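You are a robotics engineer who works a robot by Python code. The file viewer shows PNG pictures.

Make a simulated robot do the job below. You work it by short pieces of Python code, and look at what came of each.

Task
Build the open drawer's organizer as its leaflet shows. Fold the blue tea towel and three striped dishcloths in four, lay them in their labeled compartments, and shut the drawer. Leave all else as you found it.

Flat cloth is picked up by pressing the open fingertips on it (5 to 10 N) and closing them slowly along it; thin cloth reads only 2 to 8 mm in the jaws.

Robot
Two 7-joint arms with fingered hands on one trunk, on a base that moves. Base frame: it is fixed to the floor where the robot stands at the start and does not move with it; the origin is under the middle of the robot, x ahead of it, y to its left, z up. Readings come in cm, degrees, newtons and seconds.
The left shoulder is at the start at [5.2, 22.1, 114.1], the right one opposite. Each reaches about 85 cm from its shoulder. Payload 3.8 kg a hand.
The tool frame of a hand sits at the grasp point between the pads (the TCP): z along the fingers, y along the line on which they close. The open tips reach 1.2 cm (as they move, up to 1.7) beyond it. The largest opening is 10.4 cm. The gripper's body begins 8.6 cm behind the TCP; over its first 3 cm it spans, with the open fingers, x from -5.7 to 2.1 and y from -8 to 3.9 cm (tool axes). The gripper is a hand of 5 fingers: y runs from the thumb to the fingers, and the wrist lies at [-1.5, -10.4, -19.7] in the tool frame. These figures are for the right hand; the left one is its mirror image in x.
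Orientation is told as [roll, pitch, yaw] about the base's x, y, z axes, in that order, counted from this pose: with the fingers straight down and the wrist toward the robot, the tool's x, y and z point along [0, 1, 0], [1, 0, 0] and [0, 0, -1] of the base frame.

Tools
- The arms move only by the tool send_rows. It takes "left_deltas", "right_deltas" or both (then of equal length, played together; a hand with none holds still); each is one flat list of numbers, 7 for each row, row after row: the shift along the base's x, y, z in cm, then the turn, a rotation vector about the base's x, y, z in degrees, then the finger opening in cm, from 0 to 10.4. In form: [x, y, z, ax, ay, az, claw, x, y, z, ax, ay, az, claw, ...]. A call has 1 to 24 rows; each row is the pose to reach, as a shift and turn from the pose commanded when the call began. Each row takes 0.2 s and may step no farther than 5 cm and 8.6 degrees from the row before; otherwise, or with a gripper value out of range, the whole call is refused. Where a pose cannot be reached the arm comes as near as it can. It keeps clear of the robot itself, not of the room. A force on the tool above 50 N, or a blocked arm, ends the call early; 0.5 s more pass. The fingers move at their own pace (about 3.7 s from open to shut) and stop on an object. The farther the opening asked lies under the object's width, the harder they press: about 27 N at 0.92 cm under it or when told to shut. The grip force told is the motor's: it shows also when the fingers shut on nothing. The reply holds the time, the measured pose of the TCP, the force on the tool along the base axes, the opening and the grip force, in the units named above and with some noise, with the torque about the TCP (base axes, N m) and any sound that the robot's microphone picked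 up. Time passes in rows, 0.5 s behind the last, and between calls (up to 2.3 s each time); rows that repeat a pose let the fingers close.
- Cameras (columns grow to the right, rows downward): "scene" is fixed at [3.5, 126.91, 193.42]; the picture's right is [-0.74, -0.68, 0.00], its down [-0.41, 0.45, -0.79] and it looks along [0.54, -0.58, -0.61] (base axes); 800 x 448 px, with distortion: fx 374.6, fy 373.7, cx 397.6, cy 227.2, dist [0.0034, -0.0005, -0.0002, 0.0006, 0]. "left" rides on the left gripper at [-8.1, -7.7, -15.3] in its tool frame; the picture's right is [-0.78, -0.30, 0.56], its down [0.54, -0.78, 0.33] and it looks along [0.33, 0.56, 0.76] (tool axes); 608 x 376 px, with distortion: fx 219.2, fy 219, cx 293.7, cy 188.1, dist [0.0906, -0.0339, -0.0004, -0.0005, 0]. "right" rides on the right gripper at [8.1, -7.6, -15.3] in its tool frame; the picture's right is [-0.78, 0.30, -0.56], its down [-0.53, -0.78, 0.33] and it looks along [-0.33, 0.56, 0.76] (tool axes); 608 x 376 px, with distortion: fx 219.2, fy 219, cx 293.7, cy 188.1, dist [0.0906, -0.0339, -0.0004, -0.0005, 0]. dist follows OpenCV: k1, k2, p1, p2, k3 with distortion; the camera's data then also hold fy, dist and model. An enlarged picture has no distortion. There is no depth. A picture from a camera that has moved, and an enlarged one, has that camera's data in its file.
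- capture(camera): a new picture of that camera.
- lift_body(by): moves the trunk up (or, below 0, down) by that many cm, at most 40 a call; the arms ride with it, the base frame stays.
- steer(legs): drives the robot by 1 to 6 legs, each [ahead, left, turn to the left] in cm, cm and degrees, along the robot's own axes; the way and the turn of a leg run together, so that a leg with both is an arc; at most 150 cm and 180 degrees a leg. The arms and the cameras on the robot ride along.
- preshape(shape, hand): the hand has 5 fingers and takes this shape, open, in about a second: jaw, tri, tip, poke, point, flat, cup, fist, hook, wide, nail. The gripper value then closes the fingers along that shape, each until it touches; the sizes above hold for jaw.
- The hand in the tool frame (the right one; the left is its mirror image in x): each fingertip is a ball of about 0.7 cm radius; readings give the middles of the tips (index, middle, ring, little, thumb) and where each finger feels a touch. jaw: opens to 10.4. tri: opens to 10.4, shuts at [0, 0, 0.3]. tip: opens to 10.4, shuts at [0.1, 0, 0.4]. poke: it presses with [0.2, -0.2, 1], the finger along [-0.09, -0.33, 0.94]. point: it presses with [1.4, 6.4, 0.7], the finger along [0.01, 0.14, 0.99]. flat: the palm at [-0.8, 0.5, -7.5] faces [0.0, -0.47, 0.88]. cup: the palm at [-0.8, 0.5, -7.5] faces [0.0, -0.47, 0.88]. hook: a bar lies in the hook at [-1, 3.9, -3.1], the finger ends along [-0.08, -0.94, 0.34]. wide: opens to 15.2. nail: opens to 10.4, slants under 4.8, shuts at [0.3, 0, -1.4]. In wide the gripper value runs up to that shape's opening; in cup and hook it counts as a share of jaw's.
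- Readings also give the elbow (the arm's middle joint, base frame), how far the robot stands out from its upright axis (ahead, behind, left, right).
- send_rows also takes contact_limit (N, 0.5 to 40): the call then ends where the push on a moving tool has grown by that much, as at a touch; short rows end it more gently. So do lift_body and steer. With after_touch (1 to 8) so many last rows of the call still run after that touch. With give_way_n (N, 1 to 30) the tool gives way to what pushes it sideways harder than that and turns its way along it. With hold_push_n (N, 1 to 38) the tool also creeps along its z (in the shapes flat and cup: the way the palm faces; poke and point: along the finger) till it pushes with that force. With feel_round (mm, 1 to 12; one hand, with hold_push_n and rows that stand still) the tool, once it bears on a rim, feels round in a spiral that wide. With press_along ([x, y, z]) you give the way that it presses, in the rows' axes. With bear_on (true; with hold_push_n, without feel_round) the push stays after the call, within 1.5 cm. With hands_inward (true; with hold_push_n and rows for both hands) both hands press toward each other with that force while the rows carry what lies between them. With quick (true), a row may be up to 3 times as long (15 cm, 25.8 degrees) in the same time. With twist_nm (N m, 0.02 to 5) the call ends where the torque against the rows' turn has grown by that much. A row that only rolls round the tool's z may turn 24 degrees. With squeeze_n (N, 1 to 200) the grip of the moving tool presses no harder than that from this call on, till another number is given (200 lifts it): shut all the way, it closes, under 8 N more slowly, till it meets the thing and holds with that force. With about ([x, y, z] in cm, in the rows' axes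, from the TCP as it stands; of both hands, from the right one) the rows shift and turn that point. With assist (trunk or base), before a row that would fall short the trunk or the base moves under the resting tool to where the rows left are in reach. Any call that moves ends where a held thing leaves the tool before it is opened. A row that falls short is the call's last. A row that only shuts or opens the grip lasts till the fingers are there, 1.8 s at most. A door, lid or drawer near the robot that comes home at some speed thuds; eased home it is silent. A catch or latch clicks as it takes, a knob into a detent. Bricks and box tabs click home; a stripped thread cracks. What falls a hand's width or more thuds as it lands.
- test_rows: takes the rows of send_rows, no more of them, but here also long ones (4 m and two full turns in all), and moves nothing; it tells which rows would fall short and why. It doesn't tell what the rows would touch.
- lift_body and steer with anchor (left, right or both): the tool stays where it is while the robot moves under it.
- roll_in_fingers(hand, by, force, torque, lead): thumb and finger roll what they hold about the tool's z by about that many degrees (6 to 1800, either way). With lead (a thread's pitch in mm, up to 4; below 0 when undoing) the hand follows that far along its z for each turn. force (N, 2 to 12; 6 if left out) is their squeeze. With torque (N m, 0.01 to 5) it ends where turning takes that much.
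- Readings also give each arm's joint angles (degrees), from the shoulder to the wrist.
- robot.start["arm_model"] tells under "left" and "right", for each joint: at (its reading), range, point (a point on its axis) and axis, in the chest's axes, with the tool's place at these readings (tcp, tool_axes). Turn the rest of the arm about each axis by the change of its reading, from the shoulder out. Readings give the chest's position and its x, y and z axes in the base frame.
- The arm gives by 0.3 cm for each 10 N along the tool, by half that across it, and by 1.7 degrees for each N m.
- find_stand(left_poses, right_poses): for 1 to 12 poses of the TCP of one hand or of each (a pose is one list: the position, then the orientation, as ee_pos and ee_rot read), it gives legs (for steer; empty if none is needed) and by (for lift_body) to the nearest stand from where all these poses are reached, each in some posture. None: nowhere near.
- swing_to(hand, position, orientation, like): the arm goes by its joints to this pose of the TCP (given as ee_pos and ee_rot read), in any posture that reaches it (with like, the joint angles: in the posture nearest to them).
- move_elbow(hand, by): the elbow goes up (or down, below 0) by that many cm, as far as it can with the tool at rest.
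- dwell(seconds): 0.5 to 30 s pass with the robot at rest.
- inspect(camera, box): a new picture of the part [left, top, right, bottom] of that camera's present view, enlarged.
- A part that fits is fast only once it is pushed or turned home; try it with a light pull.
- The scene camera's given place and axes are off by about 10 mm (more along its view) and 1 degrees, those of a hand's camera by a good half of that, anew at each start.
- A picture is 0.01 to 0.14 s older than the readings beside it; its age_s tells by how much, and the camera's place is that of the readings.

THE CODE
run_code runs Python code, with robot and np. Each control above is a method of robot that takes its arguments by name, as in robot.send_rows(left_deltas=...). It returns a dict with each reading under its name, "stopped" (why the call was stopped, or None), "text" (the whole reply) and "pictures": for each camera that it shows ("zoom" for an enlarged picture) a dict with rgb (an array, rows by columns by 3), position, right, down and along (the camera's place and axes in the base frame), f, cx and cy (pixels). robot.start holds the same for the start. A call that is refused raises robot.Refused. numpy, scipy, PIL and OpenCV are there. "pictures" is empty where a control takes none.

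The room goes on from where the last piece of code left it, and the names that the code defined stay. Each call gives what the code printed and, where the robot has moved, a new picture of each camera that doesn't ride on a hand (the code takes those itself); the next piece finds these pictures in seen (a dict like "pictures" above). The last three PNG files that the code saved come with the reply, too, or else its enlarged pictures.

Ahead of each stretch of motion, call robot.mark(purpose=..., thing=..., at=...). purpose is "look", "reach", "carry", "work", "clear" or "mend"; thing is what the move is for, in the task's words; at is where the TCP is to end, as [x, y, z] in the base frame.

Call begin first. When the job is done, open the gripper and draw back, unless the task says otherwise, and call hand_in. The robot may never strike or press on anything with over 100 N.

Request:
begin()

```text
The code runs in /workdir/runs/start0.
time: 0.0
left_ee_pos: [35.5, 39.81, 92.46]
left_ee_rot: [-0.1, -0.4, -0.3]
left_force: [0.0, 0.0, 0.0]
left_wrist_torque: [0.0, 0.0, 0.0]
left_opening: 10.38
left_gripper_force: 0.0
left_shape: jaw
left_fingertips: [[-0.64, 5.77, 0.3], [1.11, 5.91, 0.38], [2.8, 5.95, -0.03], [4.27, 5.67, -1.88], [-0.09, -5.9, 0.17]]
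left_joint angles: [-11.3, 33.2, 44.3, 138.7, 53.6, -94.6, 1.3]
left_elbow: [-0.71, 39.81, 91.5]
right_ee_pos: [48.87, 8.15, 101.42]
right_ee_rot: [0.4, -0.1, -0.1]
right_force: [0.0, 0.0, 0.0]
right_wrist_torque: [0.0, 0.0, 0.0]
right_opening: 10.38
right_gripper_force: 0.1
right_shape: jaw
right_fingertips: [[0.53, 5.81, 0.27], [-1.08, 5.91, 0.4], [-2.81, 5.88, 0.01], [-4.31, 5.72, -1.98], [-0.07, -5.92, 0.17]]
right_joint angles: [93.1, 11.1, -73.6, 100.3, -130.5, 101.3, -101.0]
right_elbow: [34.39, -24.91, 112.2]
trunk travel left (down, up): [-22.0, 23.7]
robot x, y, heading: [0.07, -0.07, 0.1]
stands out: [57.0, 32.0, 46.0, 31.0]
chest position: [1.28, 0.01, 114.69]
chest axes: [[0.9891, 0.0, -0.1474], [0.0, 1.0, -0.0001], [0.1474, 0.0001, 0.9891]]
at 0 s; pictures: scene
```

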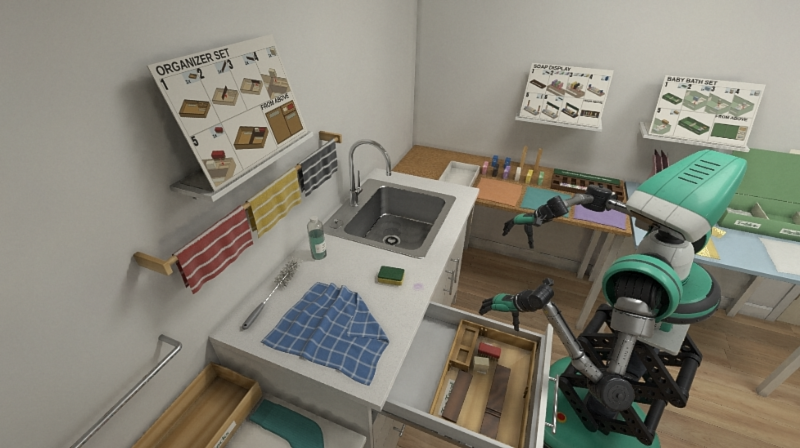

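```python
from PIL import Image
import cv2, json
print({k:(v if k not in('pictures',) else list(v.keys())) for k,v in robot.start.items() if k!='text'})
def save(p,name,scale=1):
    im=Image.fromarray(p['rgb'])
    if scale!=1: im=im.resize((int(im.width*scale),int(im.height*scale)),Image.LANCZOS)
    im.save(name)
r=robot.inspect(camera='scene',box=[140,25,320,200]); print(r['text']); save(r['pictures']['zoom'],'a.png'); print(r['pictures']['zoom']['rgb'].shape)
r=robot.inspect(camera='scene',box=[380,290,560,448]); save(r['pictures']['zoom'],'b.png')
r=robot.inspect(camera='scene',box=[130,120,430,400]); save(r['pictures']['zoom'],'c.png')
```

```text
{'stopped': None, 'time': 0.0, 'left_ee_pos': [35.5, 39.81, 92.46], 'left_ee_rot': [-0.1, -0.4, -0.3], 'left_force': [0.0, 0.0, 0.0], 'left_wrist_torque': [0.0, 0.0, 0.0], 'left_opening': 10.38, 'left_gripper_force': 0.0, 'left_shape': 'jaw', 'left_fingertips': [[-0.64, 5.77, 0.3], [1.11, 5.91, 0.38], [2.8, 5.95, -0.03], [4.27, 5.67, -1.88], [-0.09, -5.9, 0.17]], 'left_joint angles': [-11.3, 33.2, 44.3, 138.7, 53.6, -94.6, 1.3], 'left_elbow': [-0.71, 39.81, 91.5], 'right_ee_pos': [48.87, 8.15, 101.42], 'right_ee_rot': [0.4, -0.1, -0.1], 'right_force': [0.0, 0.0, 0.0], 'right_wrist_torque': [0.0, 0.0, 0.0], 'right_opening': 10.38, 'right_gripper_force': 0.1, 'right_shape': 'jaw', 'right_fingertips': [[0.53, 5.81, 0.27], [-1.08, 5.91, 0.4], [-2.81, 5.88, 0.01], [-4.31, 5.72, -1.98], [-0.07, -5.92, 0.17]], 'right_joint angles': [93.1, 11.1, -73.6, 100.3, -130.5, 101.3, -101.0], 'right_elbow': [34.39, -24.91, 112.2], 'trunk travel left (down, up)': [-22.0, 23.7], 'robot x, y, heading': [0.07, -0.07, 0.1], 'stands out': [57.0, 32.0, 46.0, 31.0], 'chest position': [1.28, 0.01, 114.69], 'chest axes': [[0.9891, 0.0, -0.1474], [0.0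, 1.0, -0.0001], [0.1474, 0.0001, 0.9891]], 'pictures': ['scene', 'right', 'left'], 'arm_model': {'left': {'at': [-11.34, 33.23, 44.35, 138.69, 53.61, -94.55, 1.25], 'range': [[-66.0, 170.0], [-23.0, 147.0], [-147.0, 147.0], [2.0, 144.0], [-164.0, 164.0], [-115.0, 115.0], [-172.0, 172.0]], 'point': [[3.97, 15.2, 0.02], [3.97, 22.1, 0.03], [2.53, 26.9, -7.16], [1.47, 39.83, -23.23], [9.55, 41.93, -16.21], [23.73, 41.36, 0.99], [27.69, 41.34, -2.84]], 'axis': [[0.0, -1.0, -0.0001], [0.9805, 0.0, -0.1965], [0.1643, -0.5481, 0.8201], [0.6084, -0.5981, -0.5217], [-0.636, 0.0257, -0.7713], [-0.0211, -0.9997, -0.0159], [-0.7184, 0.0041, 0.6956]], 'slides': [False, False, False, False, False, False, False], 'tcp': [37.1, 39.78, -16.88], 'tool_axes': [[0.0059, 1.0, 0.0002], [0.9879, -0.0059, 0.1552], [0.1552, -0.0008, -0.9879]]}, 'right': {'at': [93.1, 11.09, -73.6, 100.33, -130.48, 101.34, -100.96], 'range': [[-66.0, 170.0], [-23.0, 147.0], [-147.0, 147.0], [2.0, 144.0], [-164.0, 164.0], [-115.0, 115.0], [-172.0, 172.0]], 'point': [[3.97, -15.22, 0.02], [3.97, -22.12, 0.02], [12.56, -23.81, 0.49], [33.09, -24.96, 2.44], [35.93, -14.93, 5.66], [35.72, 6.49, 11.86], [39.64, 6.52, 8.01]], 'axis': [[0.0, -1.0, -0.0001], [0.0543, 0.0001, -0.9985], [0.9799, -0.1924, 0.0533], [-0.1063, -0.2771, 0.9549], [-0.0095, 0.9606, 0.2777], [-0.6872, 0.1955, -0.6996], [0.7141, 0.0048, -0.7001]], 'slides': [False, False, False, False, False, False, False], 'tcp': [48.98, 8.11, -6.08], 'tool_axes': [[0.0005, 1.0, 0.0073], [0.9888, -0.0015, 0.1489], [0.149, 0.0071, -0.9888]]}}}
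2.56 times; it has an f, cx and cy of its own
(448, 800, 3)
at 0 s; pictures: a.png, b.png, c.png
```

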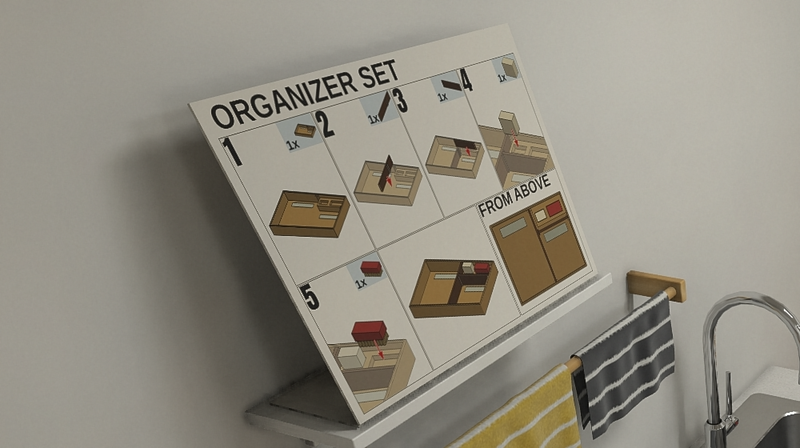

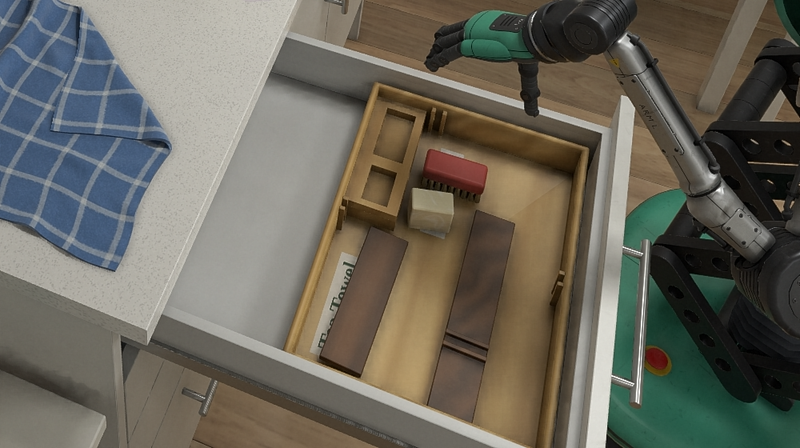

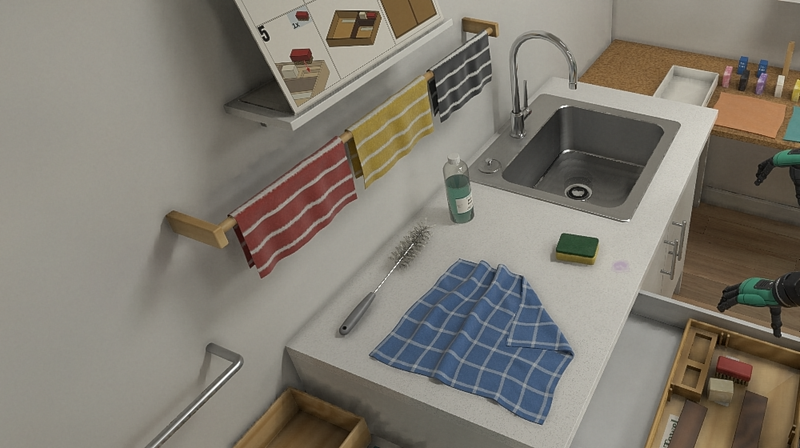

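```python
def zoom(cam,box,name,scale=1):
    r=robot.inspect(camera=cam,box=box); p=r['pictures']['zoom']; save(p,name,scale); return p
z1=zoom('scene',[160,55,250,130],'a.png',1.6)
z2=zoom('scene',[225,40,315,150],'b.png',1.6)
z3=zoom('scene',[185,110,310,195],'c.png',1.6)
```

```text
at 0 s; pictures: a.png, b.png, c.png
```

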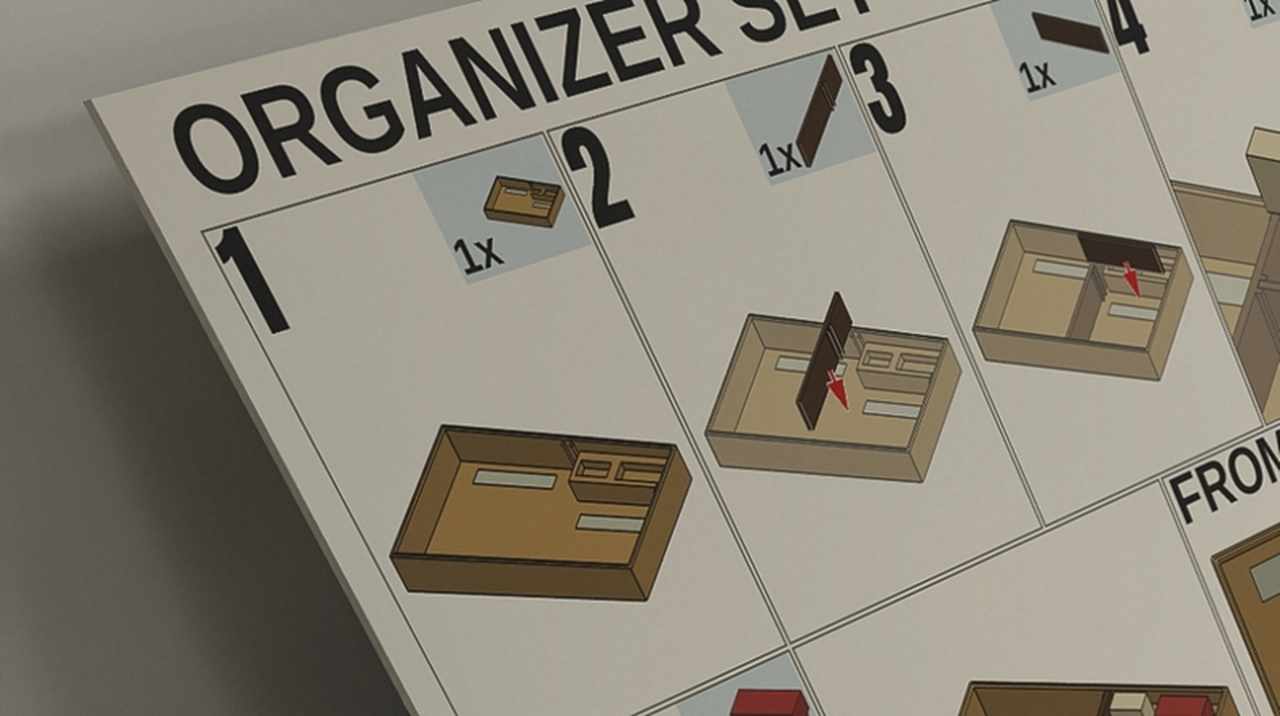

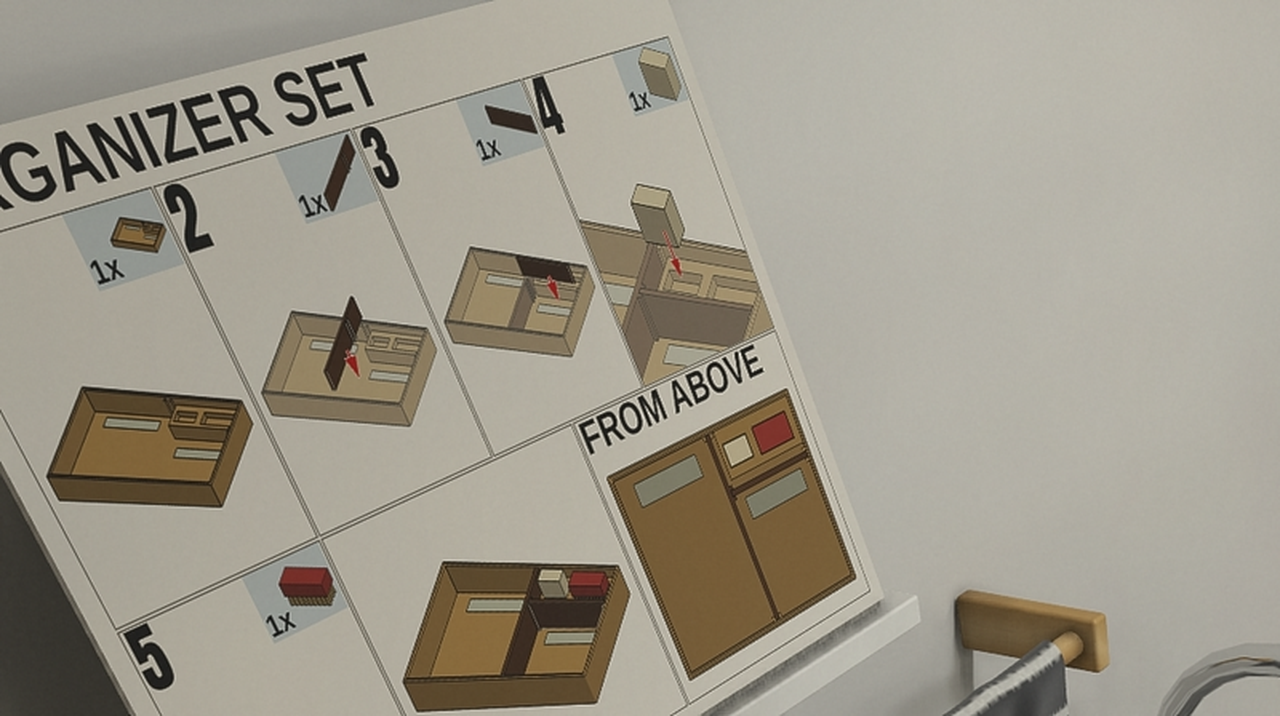

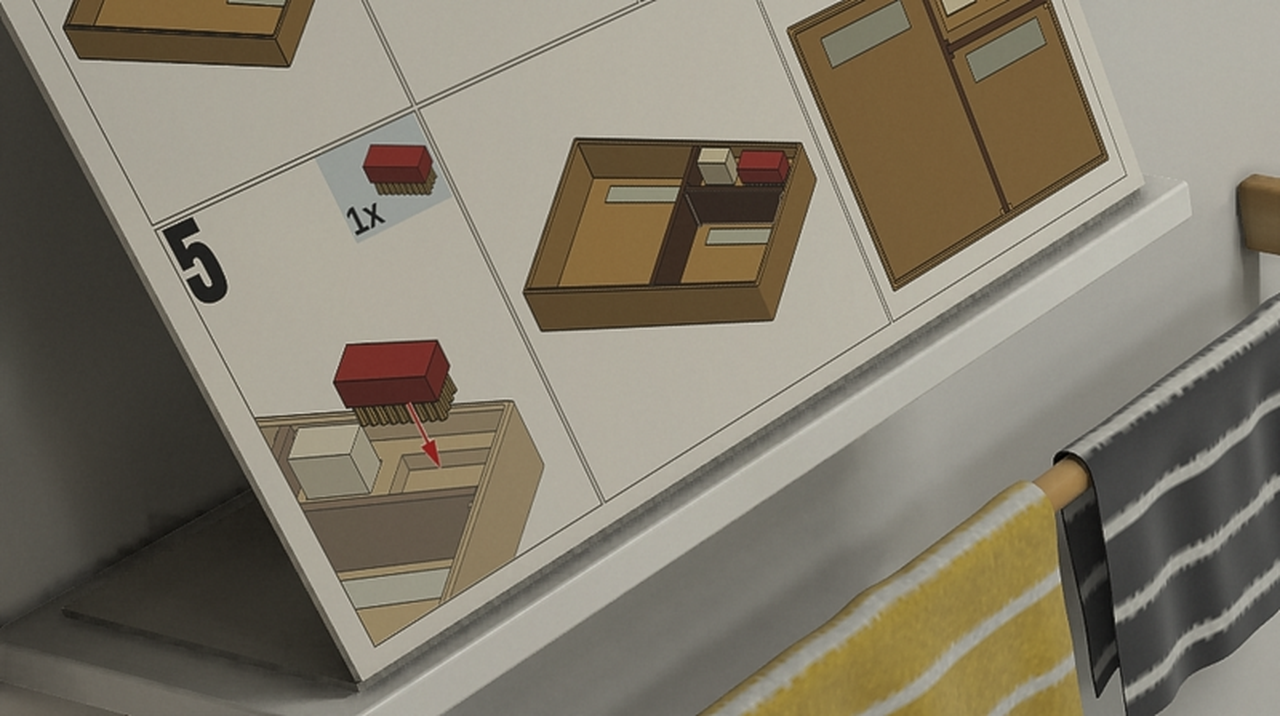

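```python
L=robot.capture(camera='left')['pictures']['left']; R=robot.capture(camera='right')['pictures']['right']
save(L,'a.png',2); save(R,'b.png',2)
for p in (L,R): print({k:v for k,v in p.items() if k!='rgb'})
z=zoom('scene',[425,310,545,448],'c.png',2)
print({k:v for k,v in z.items() if k!='rgb'})
print({k:v for k,v in robot.start['pictures']['scene'].items() if k!='rgb'})
```

```text
{'position': array([ 27.61,  31.71, 107.64]), 'right': array([-0.2953, -0.7746, -0.5593]), 'down': array([-0.771 ,  0.539 , -0.3393]), 'along': array([ 0.5642,  0.3311, -0.7564]), 'f': 219.2, 'cx': 293.7, 'cy': 188.1, 'fy': 219.0, 'dist': array([ 0.0906, -0.0339, -0.0004, -0.0005,  0.    ]), 'model': 'radial', 'age_s': 0.044}
{'position': array([ 41.22,  16.06, 116.74]), 'right': array([ 0.2936, -0.7808,  0.5515]), 'down': array([-0.7767, -0.5312, -0.3385]), 'along': array([ 0.5572, -0.329 , -0.7625]), 'f': 219.2, 'cx': 293.7, 'cy': 188.1, 'fy': 219.0, 'dist': array([ 0.0906, -0.0339, -0.0004, -0.0005,  0.    ]), 'model': 'radial', 'age_s': 0.049}
{'position': array([  3.5 , 126.91, 193.42]), 'right': array([-0.7376, -0.6753,  0.    ]), 'down': array([-0.412 ,  0.45  , -0.7923]), 'along': array([ 0.5351, -0.5844, -0.6101]), 'f': 1215.0, 'cx': 116.9, 'cy': -269.1, 'age_s': 0.085}
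{'position': array([  3.5 , 126.91, 193.42]), 'right': array([-0.7376, -0.6753,  0.    ]), 'down': array([-0.412 ,  0.45  , -0.7923]), 'along': array([ 0.5351, -0.5844, -0.6101]), 'f': 374.6, 'cx': 397.6, 'cy': 227.2, 'fy': 373.7, 'dist': array([ 0.0034, -0.0005, -0.0002,  0.0006,  0.    ]), 'model': 'radial', 'age_s': 0.085}
at 0 s; pictures: a.png, b.png, c.png
```

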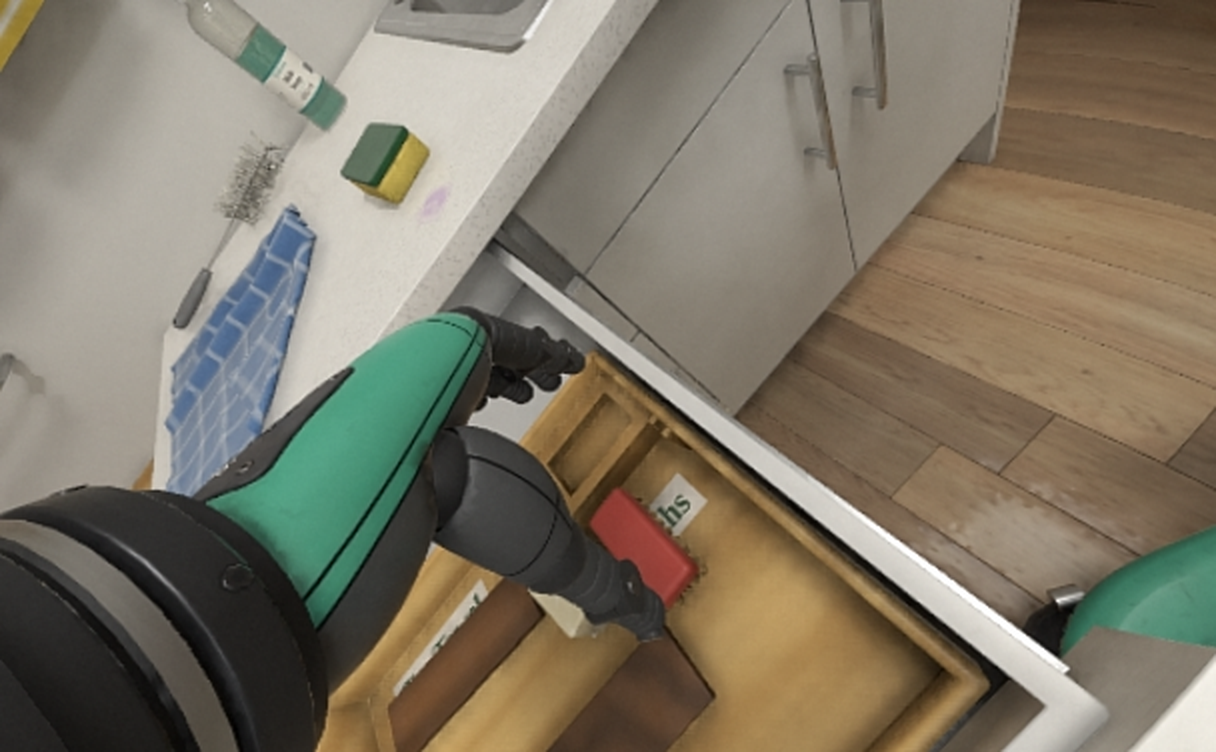

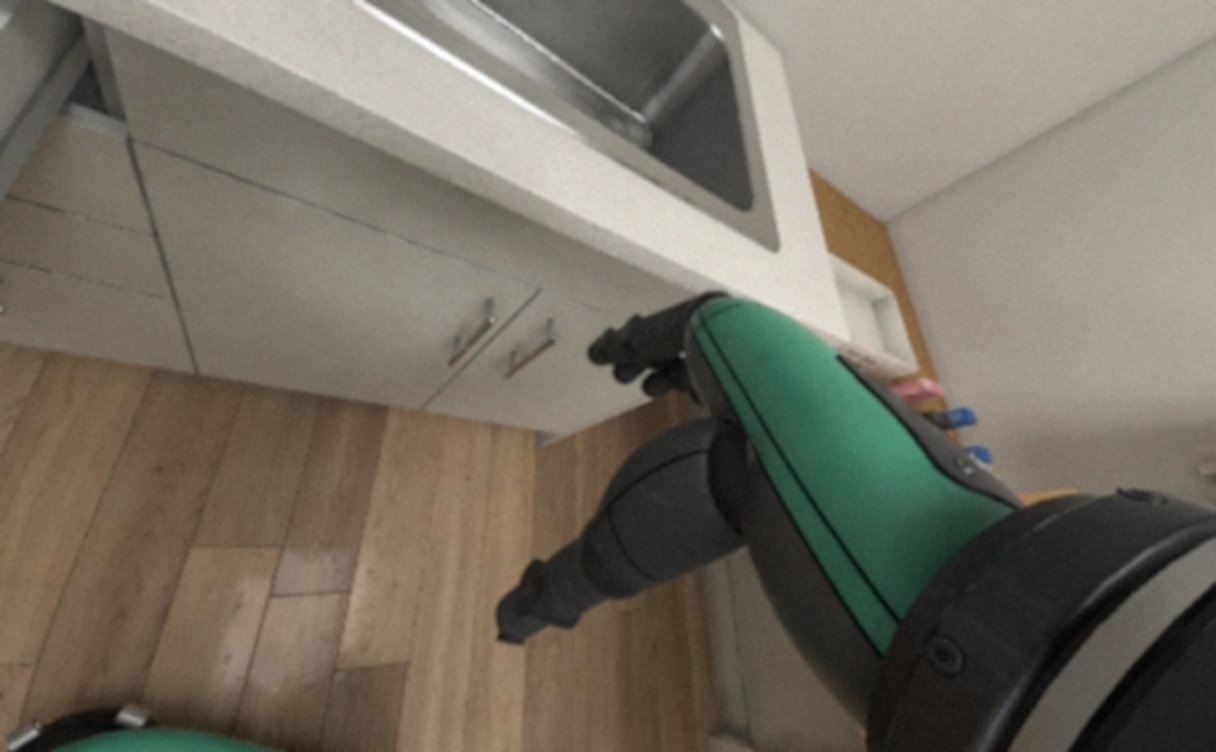

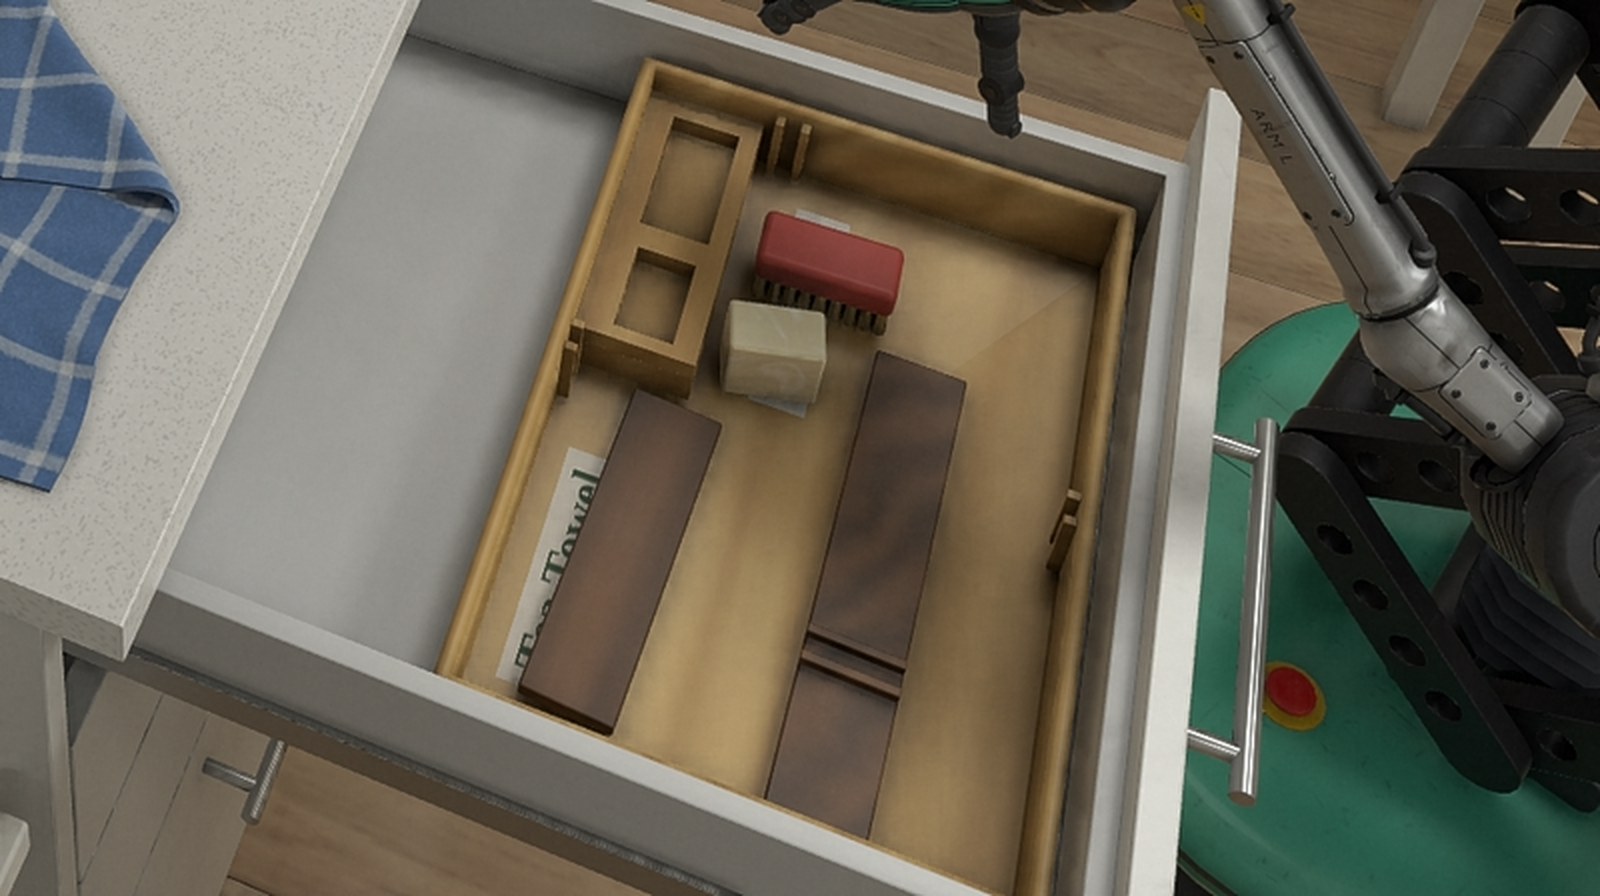

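```python
from scipy.spatial.transform import Rotation as Rot
from scipy.optimize import least_squares
np.set_printoptions(precision=2,suppress=True,linewidth=160)
def ray(p,uv):
    K=np.array([[p['f'],0,p['cx']],[0,p.get('fy',p['f']),p['cy']],[0,0,1.]])
    d=np.array(p.get('dist',np.zeros(5)),float)
    n=cv2.undistortPointsIter(np.array([[uv]],float),K,d,None,None,(3,100,1e-9))[0,0]
    v=n[0]*np.array(p['right'])+n[1]*np.array(p['down'])+np.array(p['along'])
    return np.array(p['position'],float),v/np.linalg.norm(v)
def onz(p,uv,z):
    o,v=ray(p,uv); return o+v*(z-o[2])/v[2]
def onplane(p,uv,P0,n):
    o,v=ray(p,uv); n=np.array(n,float); return o+v*((np.array(P0)-o)@n)/(v@n)
def tri(*obs):
    A=np.zeros((3,3));b=np.zeros(3);rs=[]
    for p,uv in obs:
        o,v=ray(p,uv);M=np.eye(3)-np.outer(v,v);A+=M;b+=M@o;rs.append((o,M))
    X=np.linalg.solve(A,b)
    return X,[round(float(np.linalg.norm(M@(X-o))),2) for o,M in rs]
def proj(p,X):
    X=np.atleast_2d(np.array(X,float))-p['position']
    c=np.stack([X@p['right'],X@p['down'],X@p['along']],1)
    K=np.array([[p['f'],0,p['cx']],[0,p.get('fy',p['f']),p['cy']],[0,0,1.]])
    return cv2.projectPoints(c,np.zeros(3),np.zeros(3),K,np.array(p.get('dist',np.zeros(5)),float))[0][:,0]
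def s2(uv,s): return ((uv[0]+.5)/s-.5,(uv[1]+.5)/s-.5)
S0=robot.start['pictures']['scene']; ZD0=z; L0=L; R0=R
zl1=zoom('left',[240,160,400,330],'a.png',2)
zl2=zoom('left',[380,270,600,376],'b.png',2)
zl3=zoom('left',[70,0,330,200],'c.png',2)
```

```text
at 0 s; pictures: a.png, b.png, c.png
```

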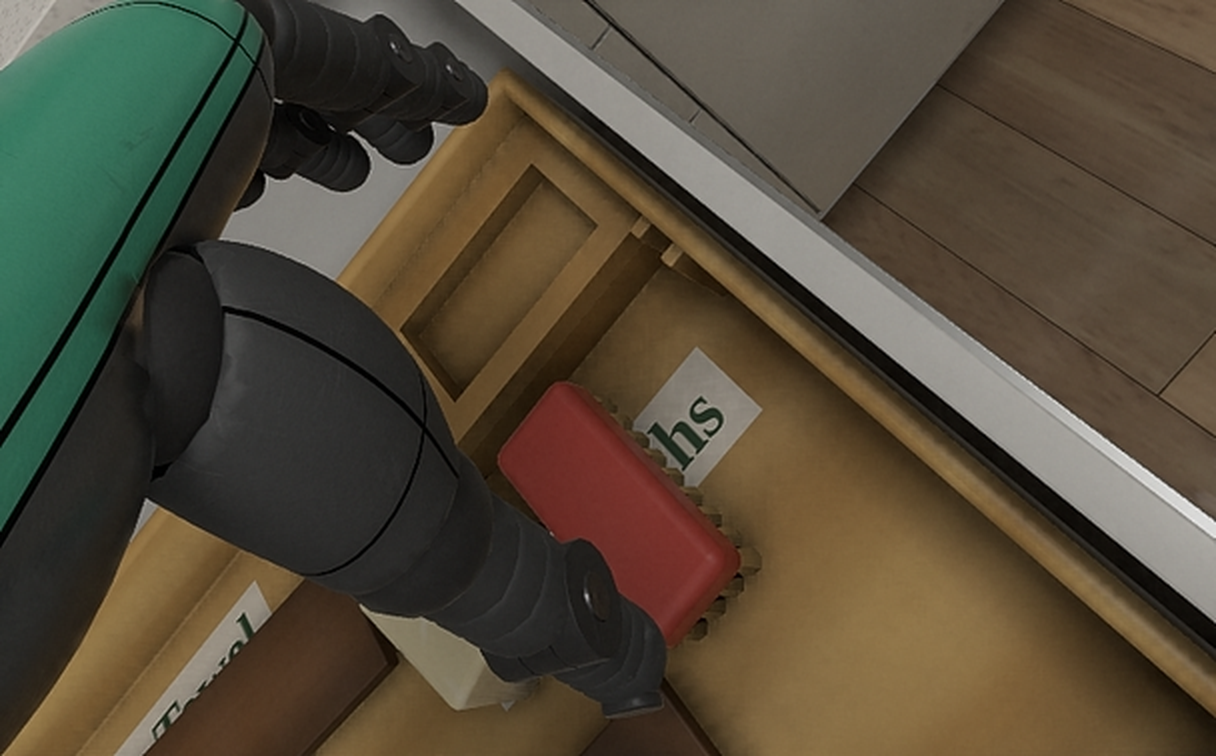

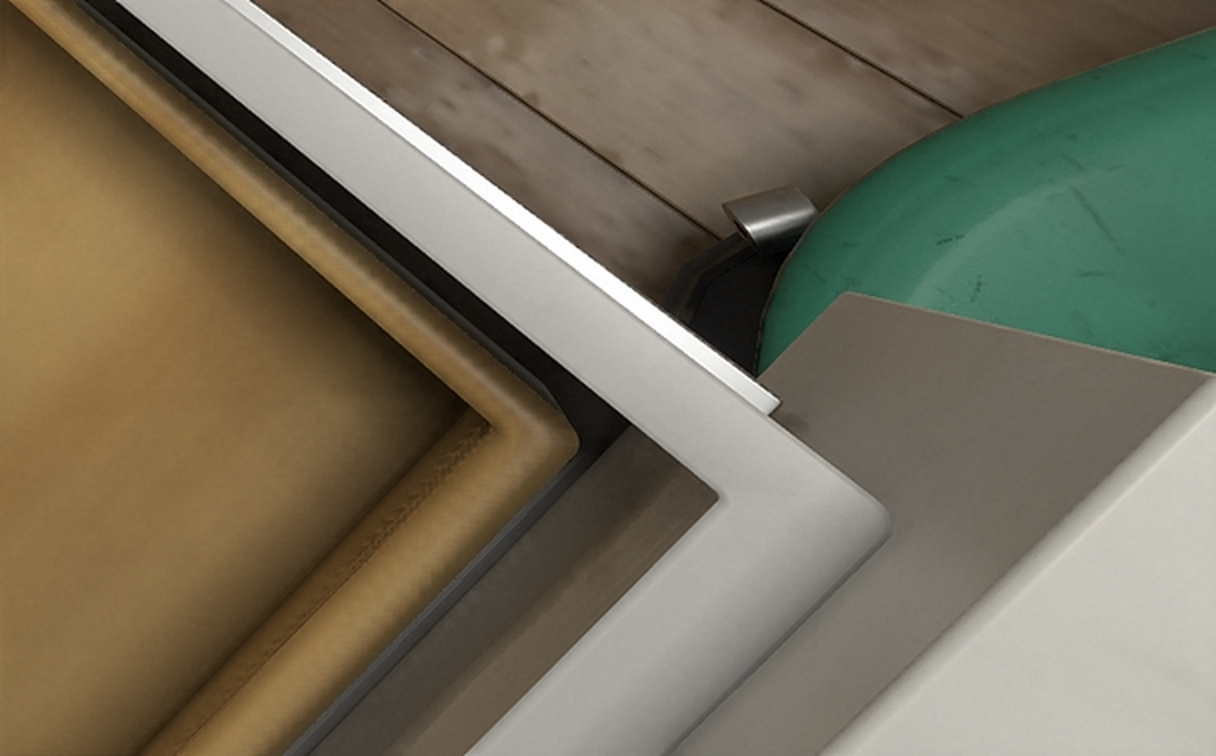

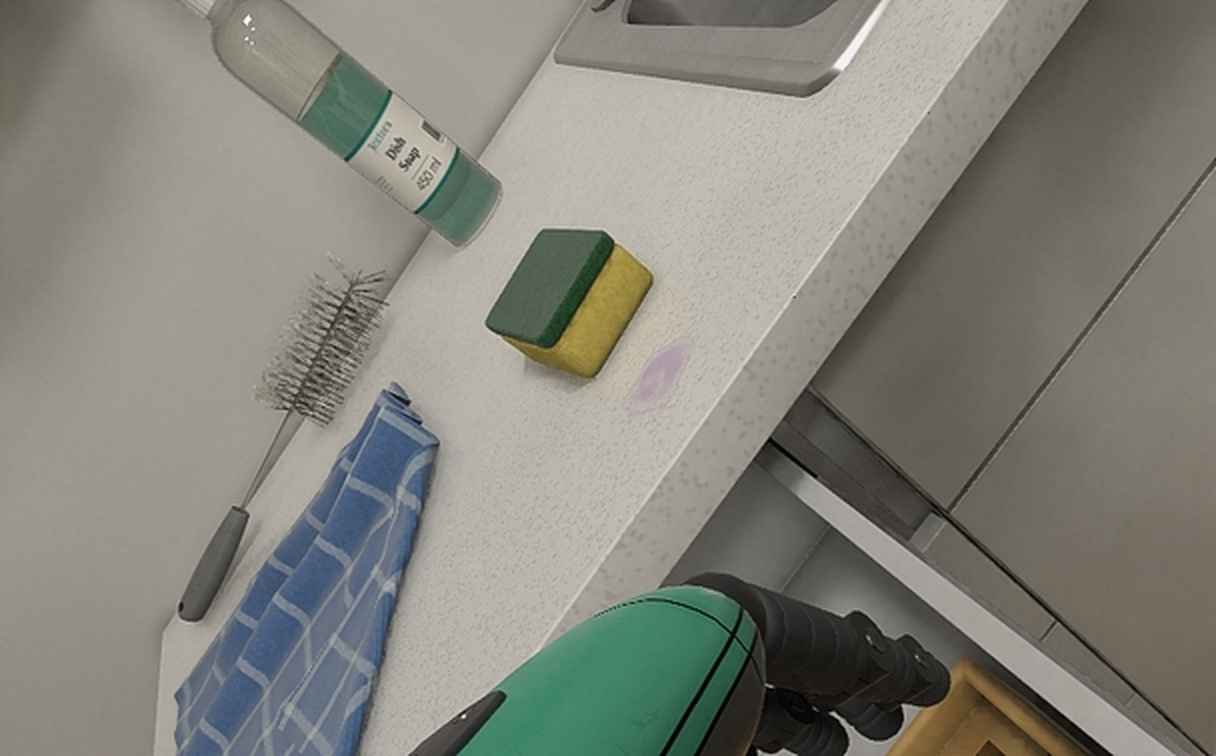

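```python
def T2(name,a,b):
    X,e=tri(a,b); print(name,X,e); return X
H=lambda uv:s2(uv,2)
T2('org far right top outer',(ZD0,H((648,58))),(zl1,H((500,70))))
T2('org near right top inner',(ZD0,H((1121,214))),(zl2,H((495,431))))
T2('drawer inner near right',(ZD0,H((1166,177))),(zl2,H((718,498))))
T2('pocket far right',(ZD0,H((675,116))),(zl1,H((533,163))))
T2('pocket near right',(ZD0,H((741,136))),(zl1,H((598,226))))
T2('pocket far left',(ZD0,H((640,224))),(zl1,H((401,329))))
T2('pocket near left',(ZD0,H((709,244))),(zl1,H((455,402))))
T2('label far right',(ZD0,H((797,209))),(zl1,H((696,347))))
T2('label near right',(ZD0,H((851,225))),(zl1,H((762,410))))
T2('tea label far right',(ZD0,H((569,447))),(zl1,H((256,581))))
T2('short div near right',(ZD0,H((721,424))),(zl1,H((392,657))))
T2('long div near right',(ZD0,H((967,381))),(L0,H((714,696))))
zc=zoom('scene',[200,200,440,420],'c.png',2)
zd=zoom('scene',[120,120,350,300],'b.png',2)
```

```text
org far right top outer [48.47 42.82 79.98] [1.46, 1.46]
org near right top inner [23.07 32.95 76.87] [0.75, 0.75]
drawer inner near right [21.87 30.58 78.8 ] [0.62, 0.62]
pocket far right [45.77 43.8  77.78] [1.44, 1.44]
pocket near right [42.22 42.43 77.62] [1.41, 1.41]
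pocket far left [43.01 51.36 77.65] [1.33, 1.33]
pocket near left [39.41 49.97 77.62] [1.26, 1.26]
label far right [38.18 42.1  73.82] [1.33, 1.33]
label near right [35.32 40.93 73.61] [1.29, 1.29]
tea label far right [38.55 63.58 74.72] [1.03, 1.03]
short div near right [33.39 57.32 74.92] [1.08, 1.08]
long div near right [25.   45.98 74.04] [0.92, 0.92]
at 0 s; pictures: c.png, b.png
```

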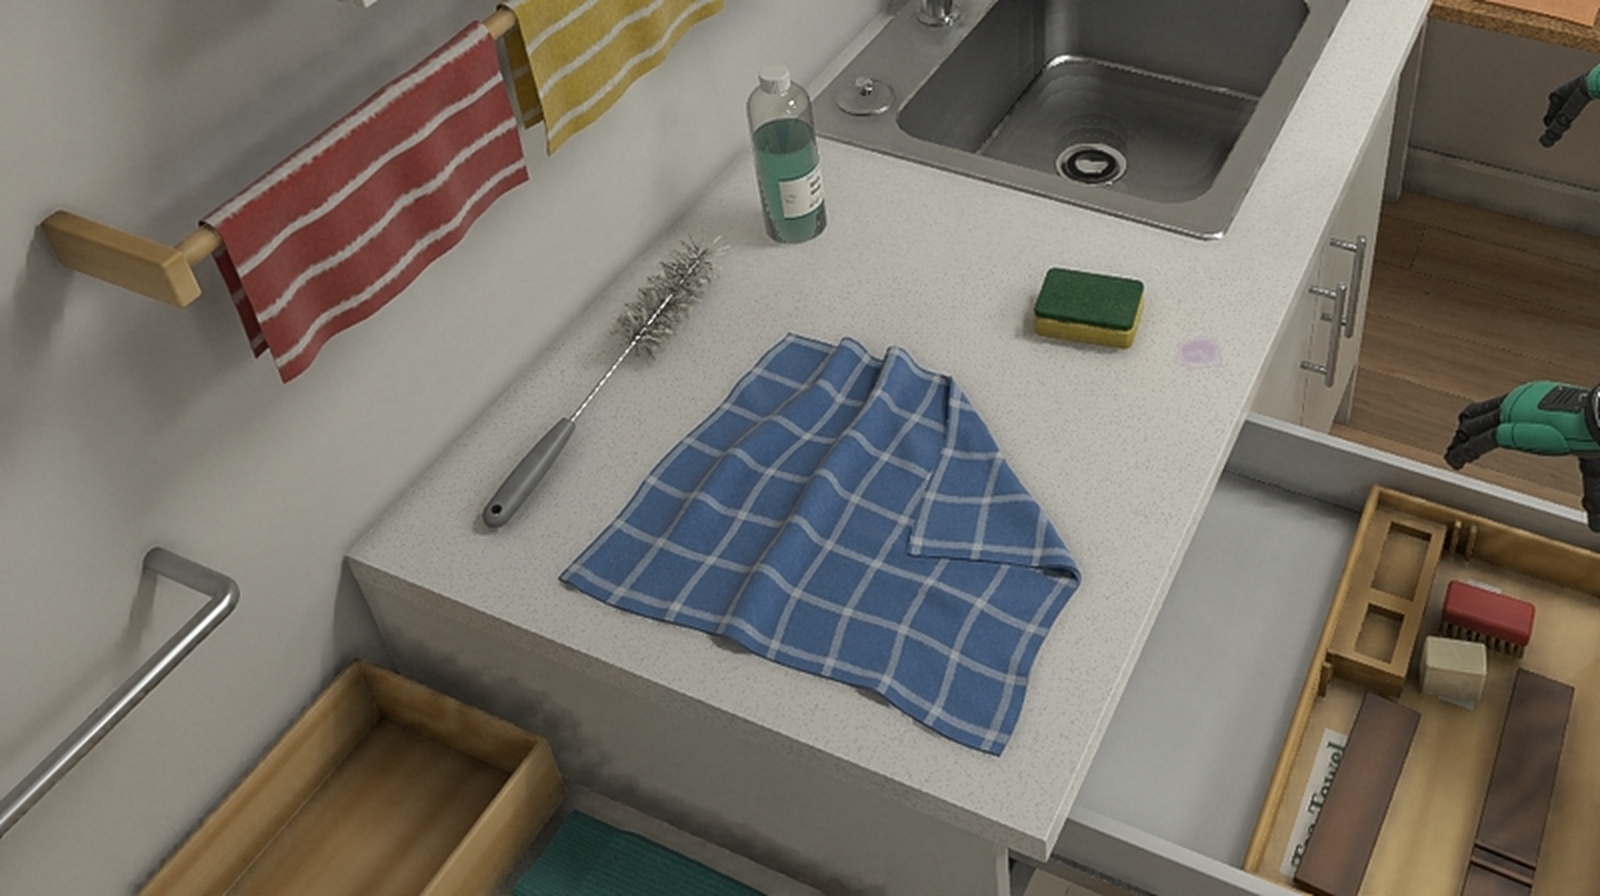

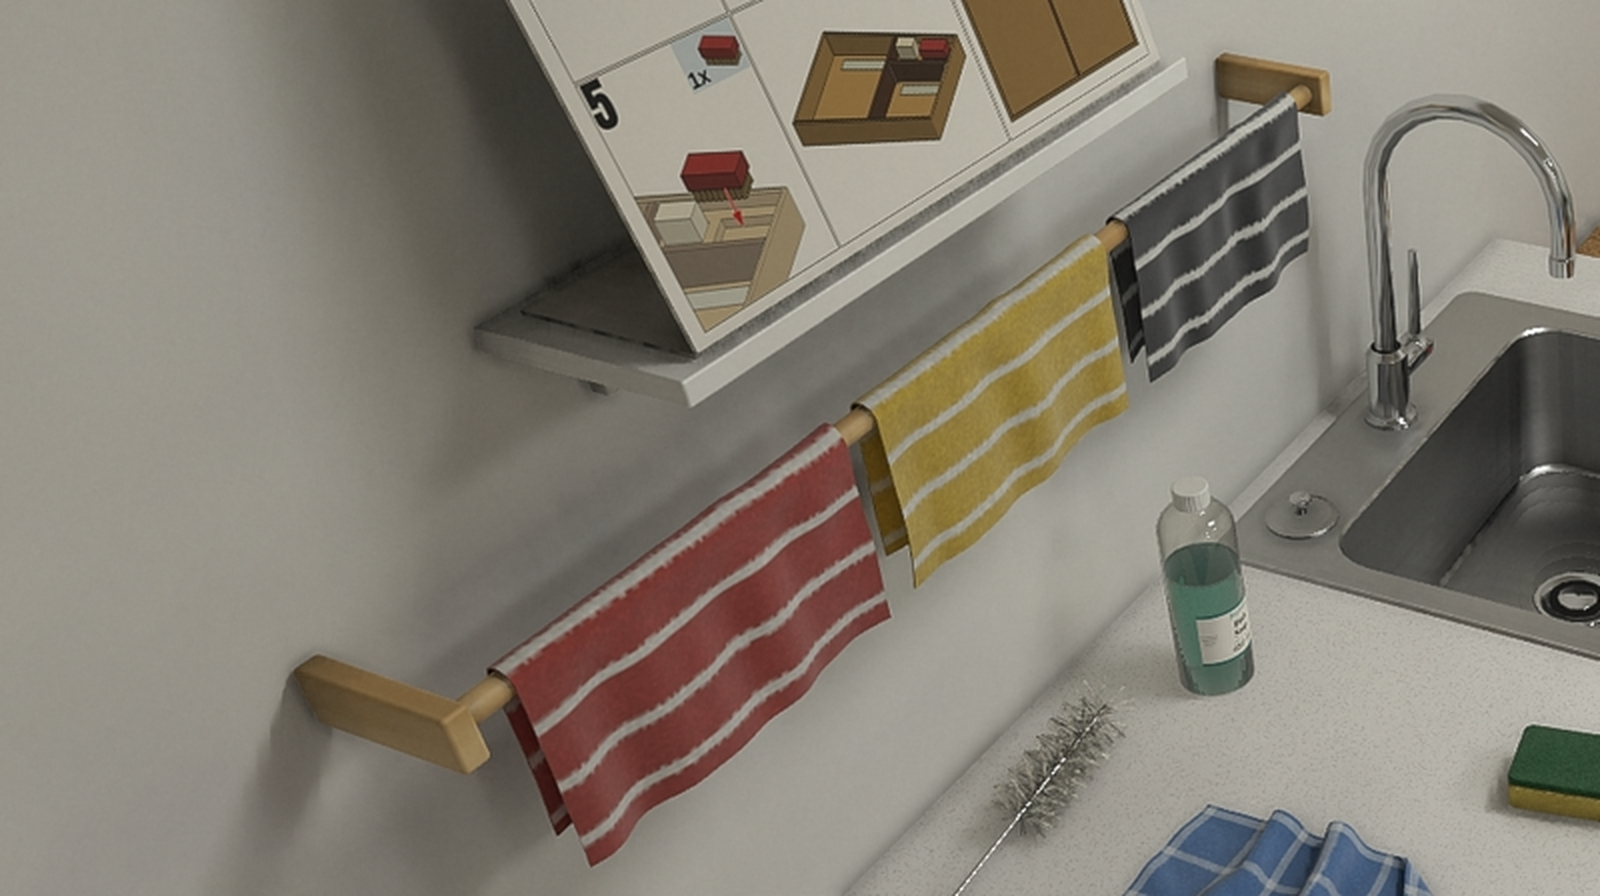

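```python
def Rm(rpy):
    R0_=np.array([[0,1,0],[1,0,0],[0,0,-1.]]).T
    return Rot.from_euler('xyz',rpy,degrees=True).as_matrix()@R0_
def tips(st,h):
    return np.array(st[h+'_ee_pos'])+np.array(st[h+'_fingertips'])@Rm(st[h+'_ee_rot']).T
st=robot.start
zh1=zoom('scene',[470,280,560,335],'a.png',2)
zh2=zoom('scene',[490,195,580,255],'b.png',2)
print(tips(st,'left'),proj(zh1,tips(st,'left'))*2+.5)
print(tips(st,'right'),proj(zh2,tips(st,'right'))*2+.5)
print(proj(zl1,tips(st,'left'))*2+.5)
zs=zoom('scene',[320,130,500,330],'c.png',2)
```

```text
[[41.27 39.14 92.2 ]
 [41.42 40.89 92.12]
 [41.46 42.58 92.53]
 [41.18 44.05 94.37]
 [29.6  39.75 92.25]] [[329.55 289.43]
 [279.78 333.56]
 [237.98 364.05]
 [223.19 352.2 ]
 [798.96 592.32]]
[[ 54.68   8.67 101.16]
 [ 54.78   7.06 101.02]
 [ 54.75   5.33 101.4 ]
 [ 54.58   3.82 103.38]
 [ 42.95   8.09 101.24]] [[293.66 437.3 ]
 [319.69 413.94]
 [355.08 375.83]
 [400.77 296.65]
 [700.13 607.03]]
[[439.6   69.24]
 [381.45 108.96]
 [315.03 141.41]
 [210.53 159.87]
 [608.25 647.09]]
at 0 s; pictures: a.png, b.png, c.png
```

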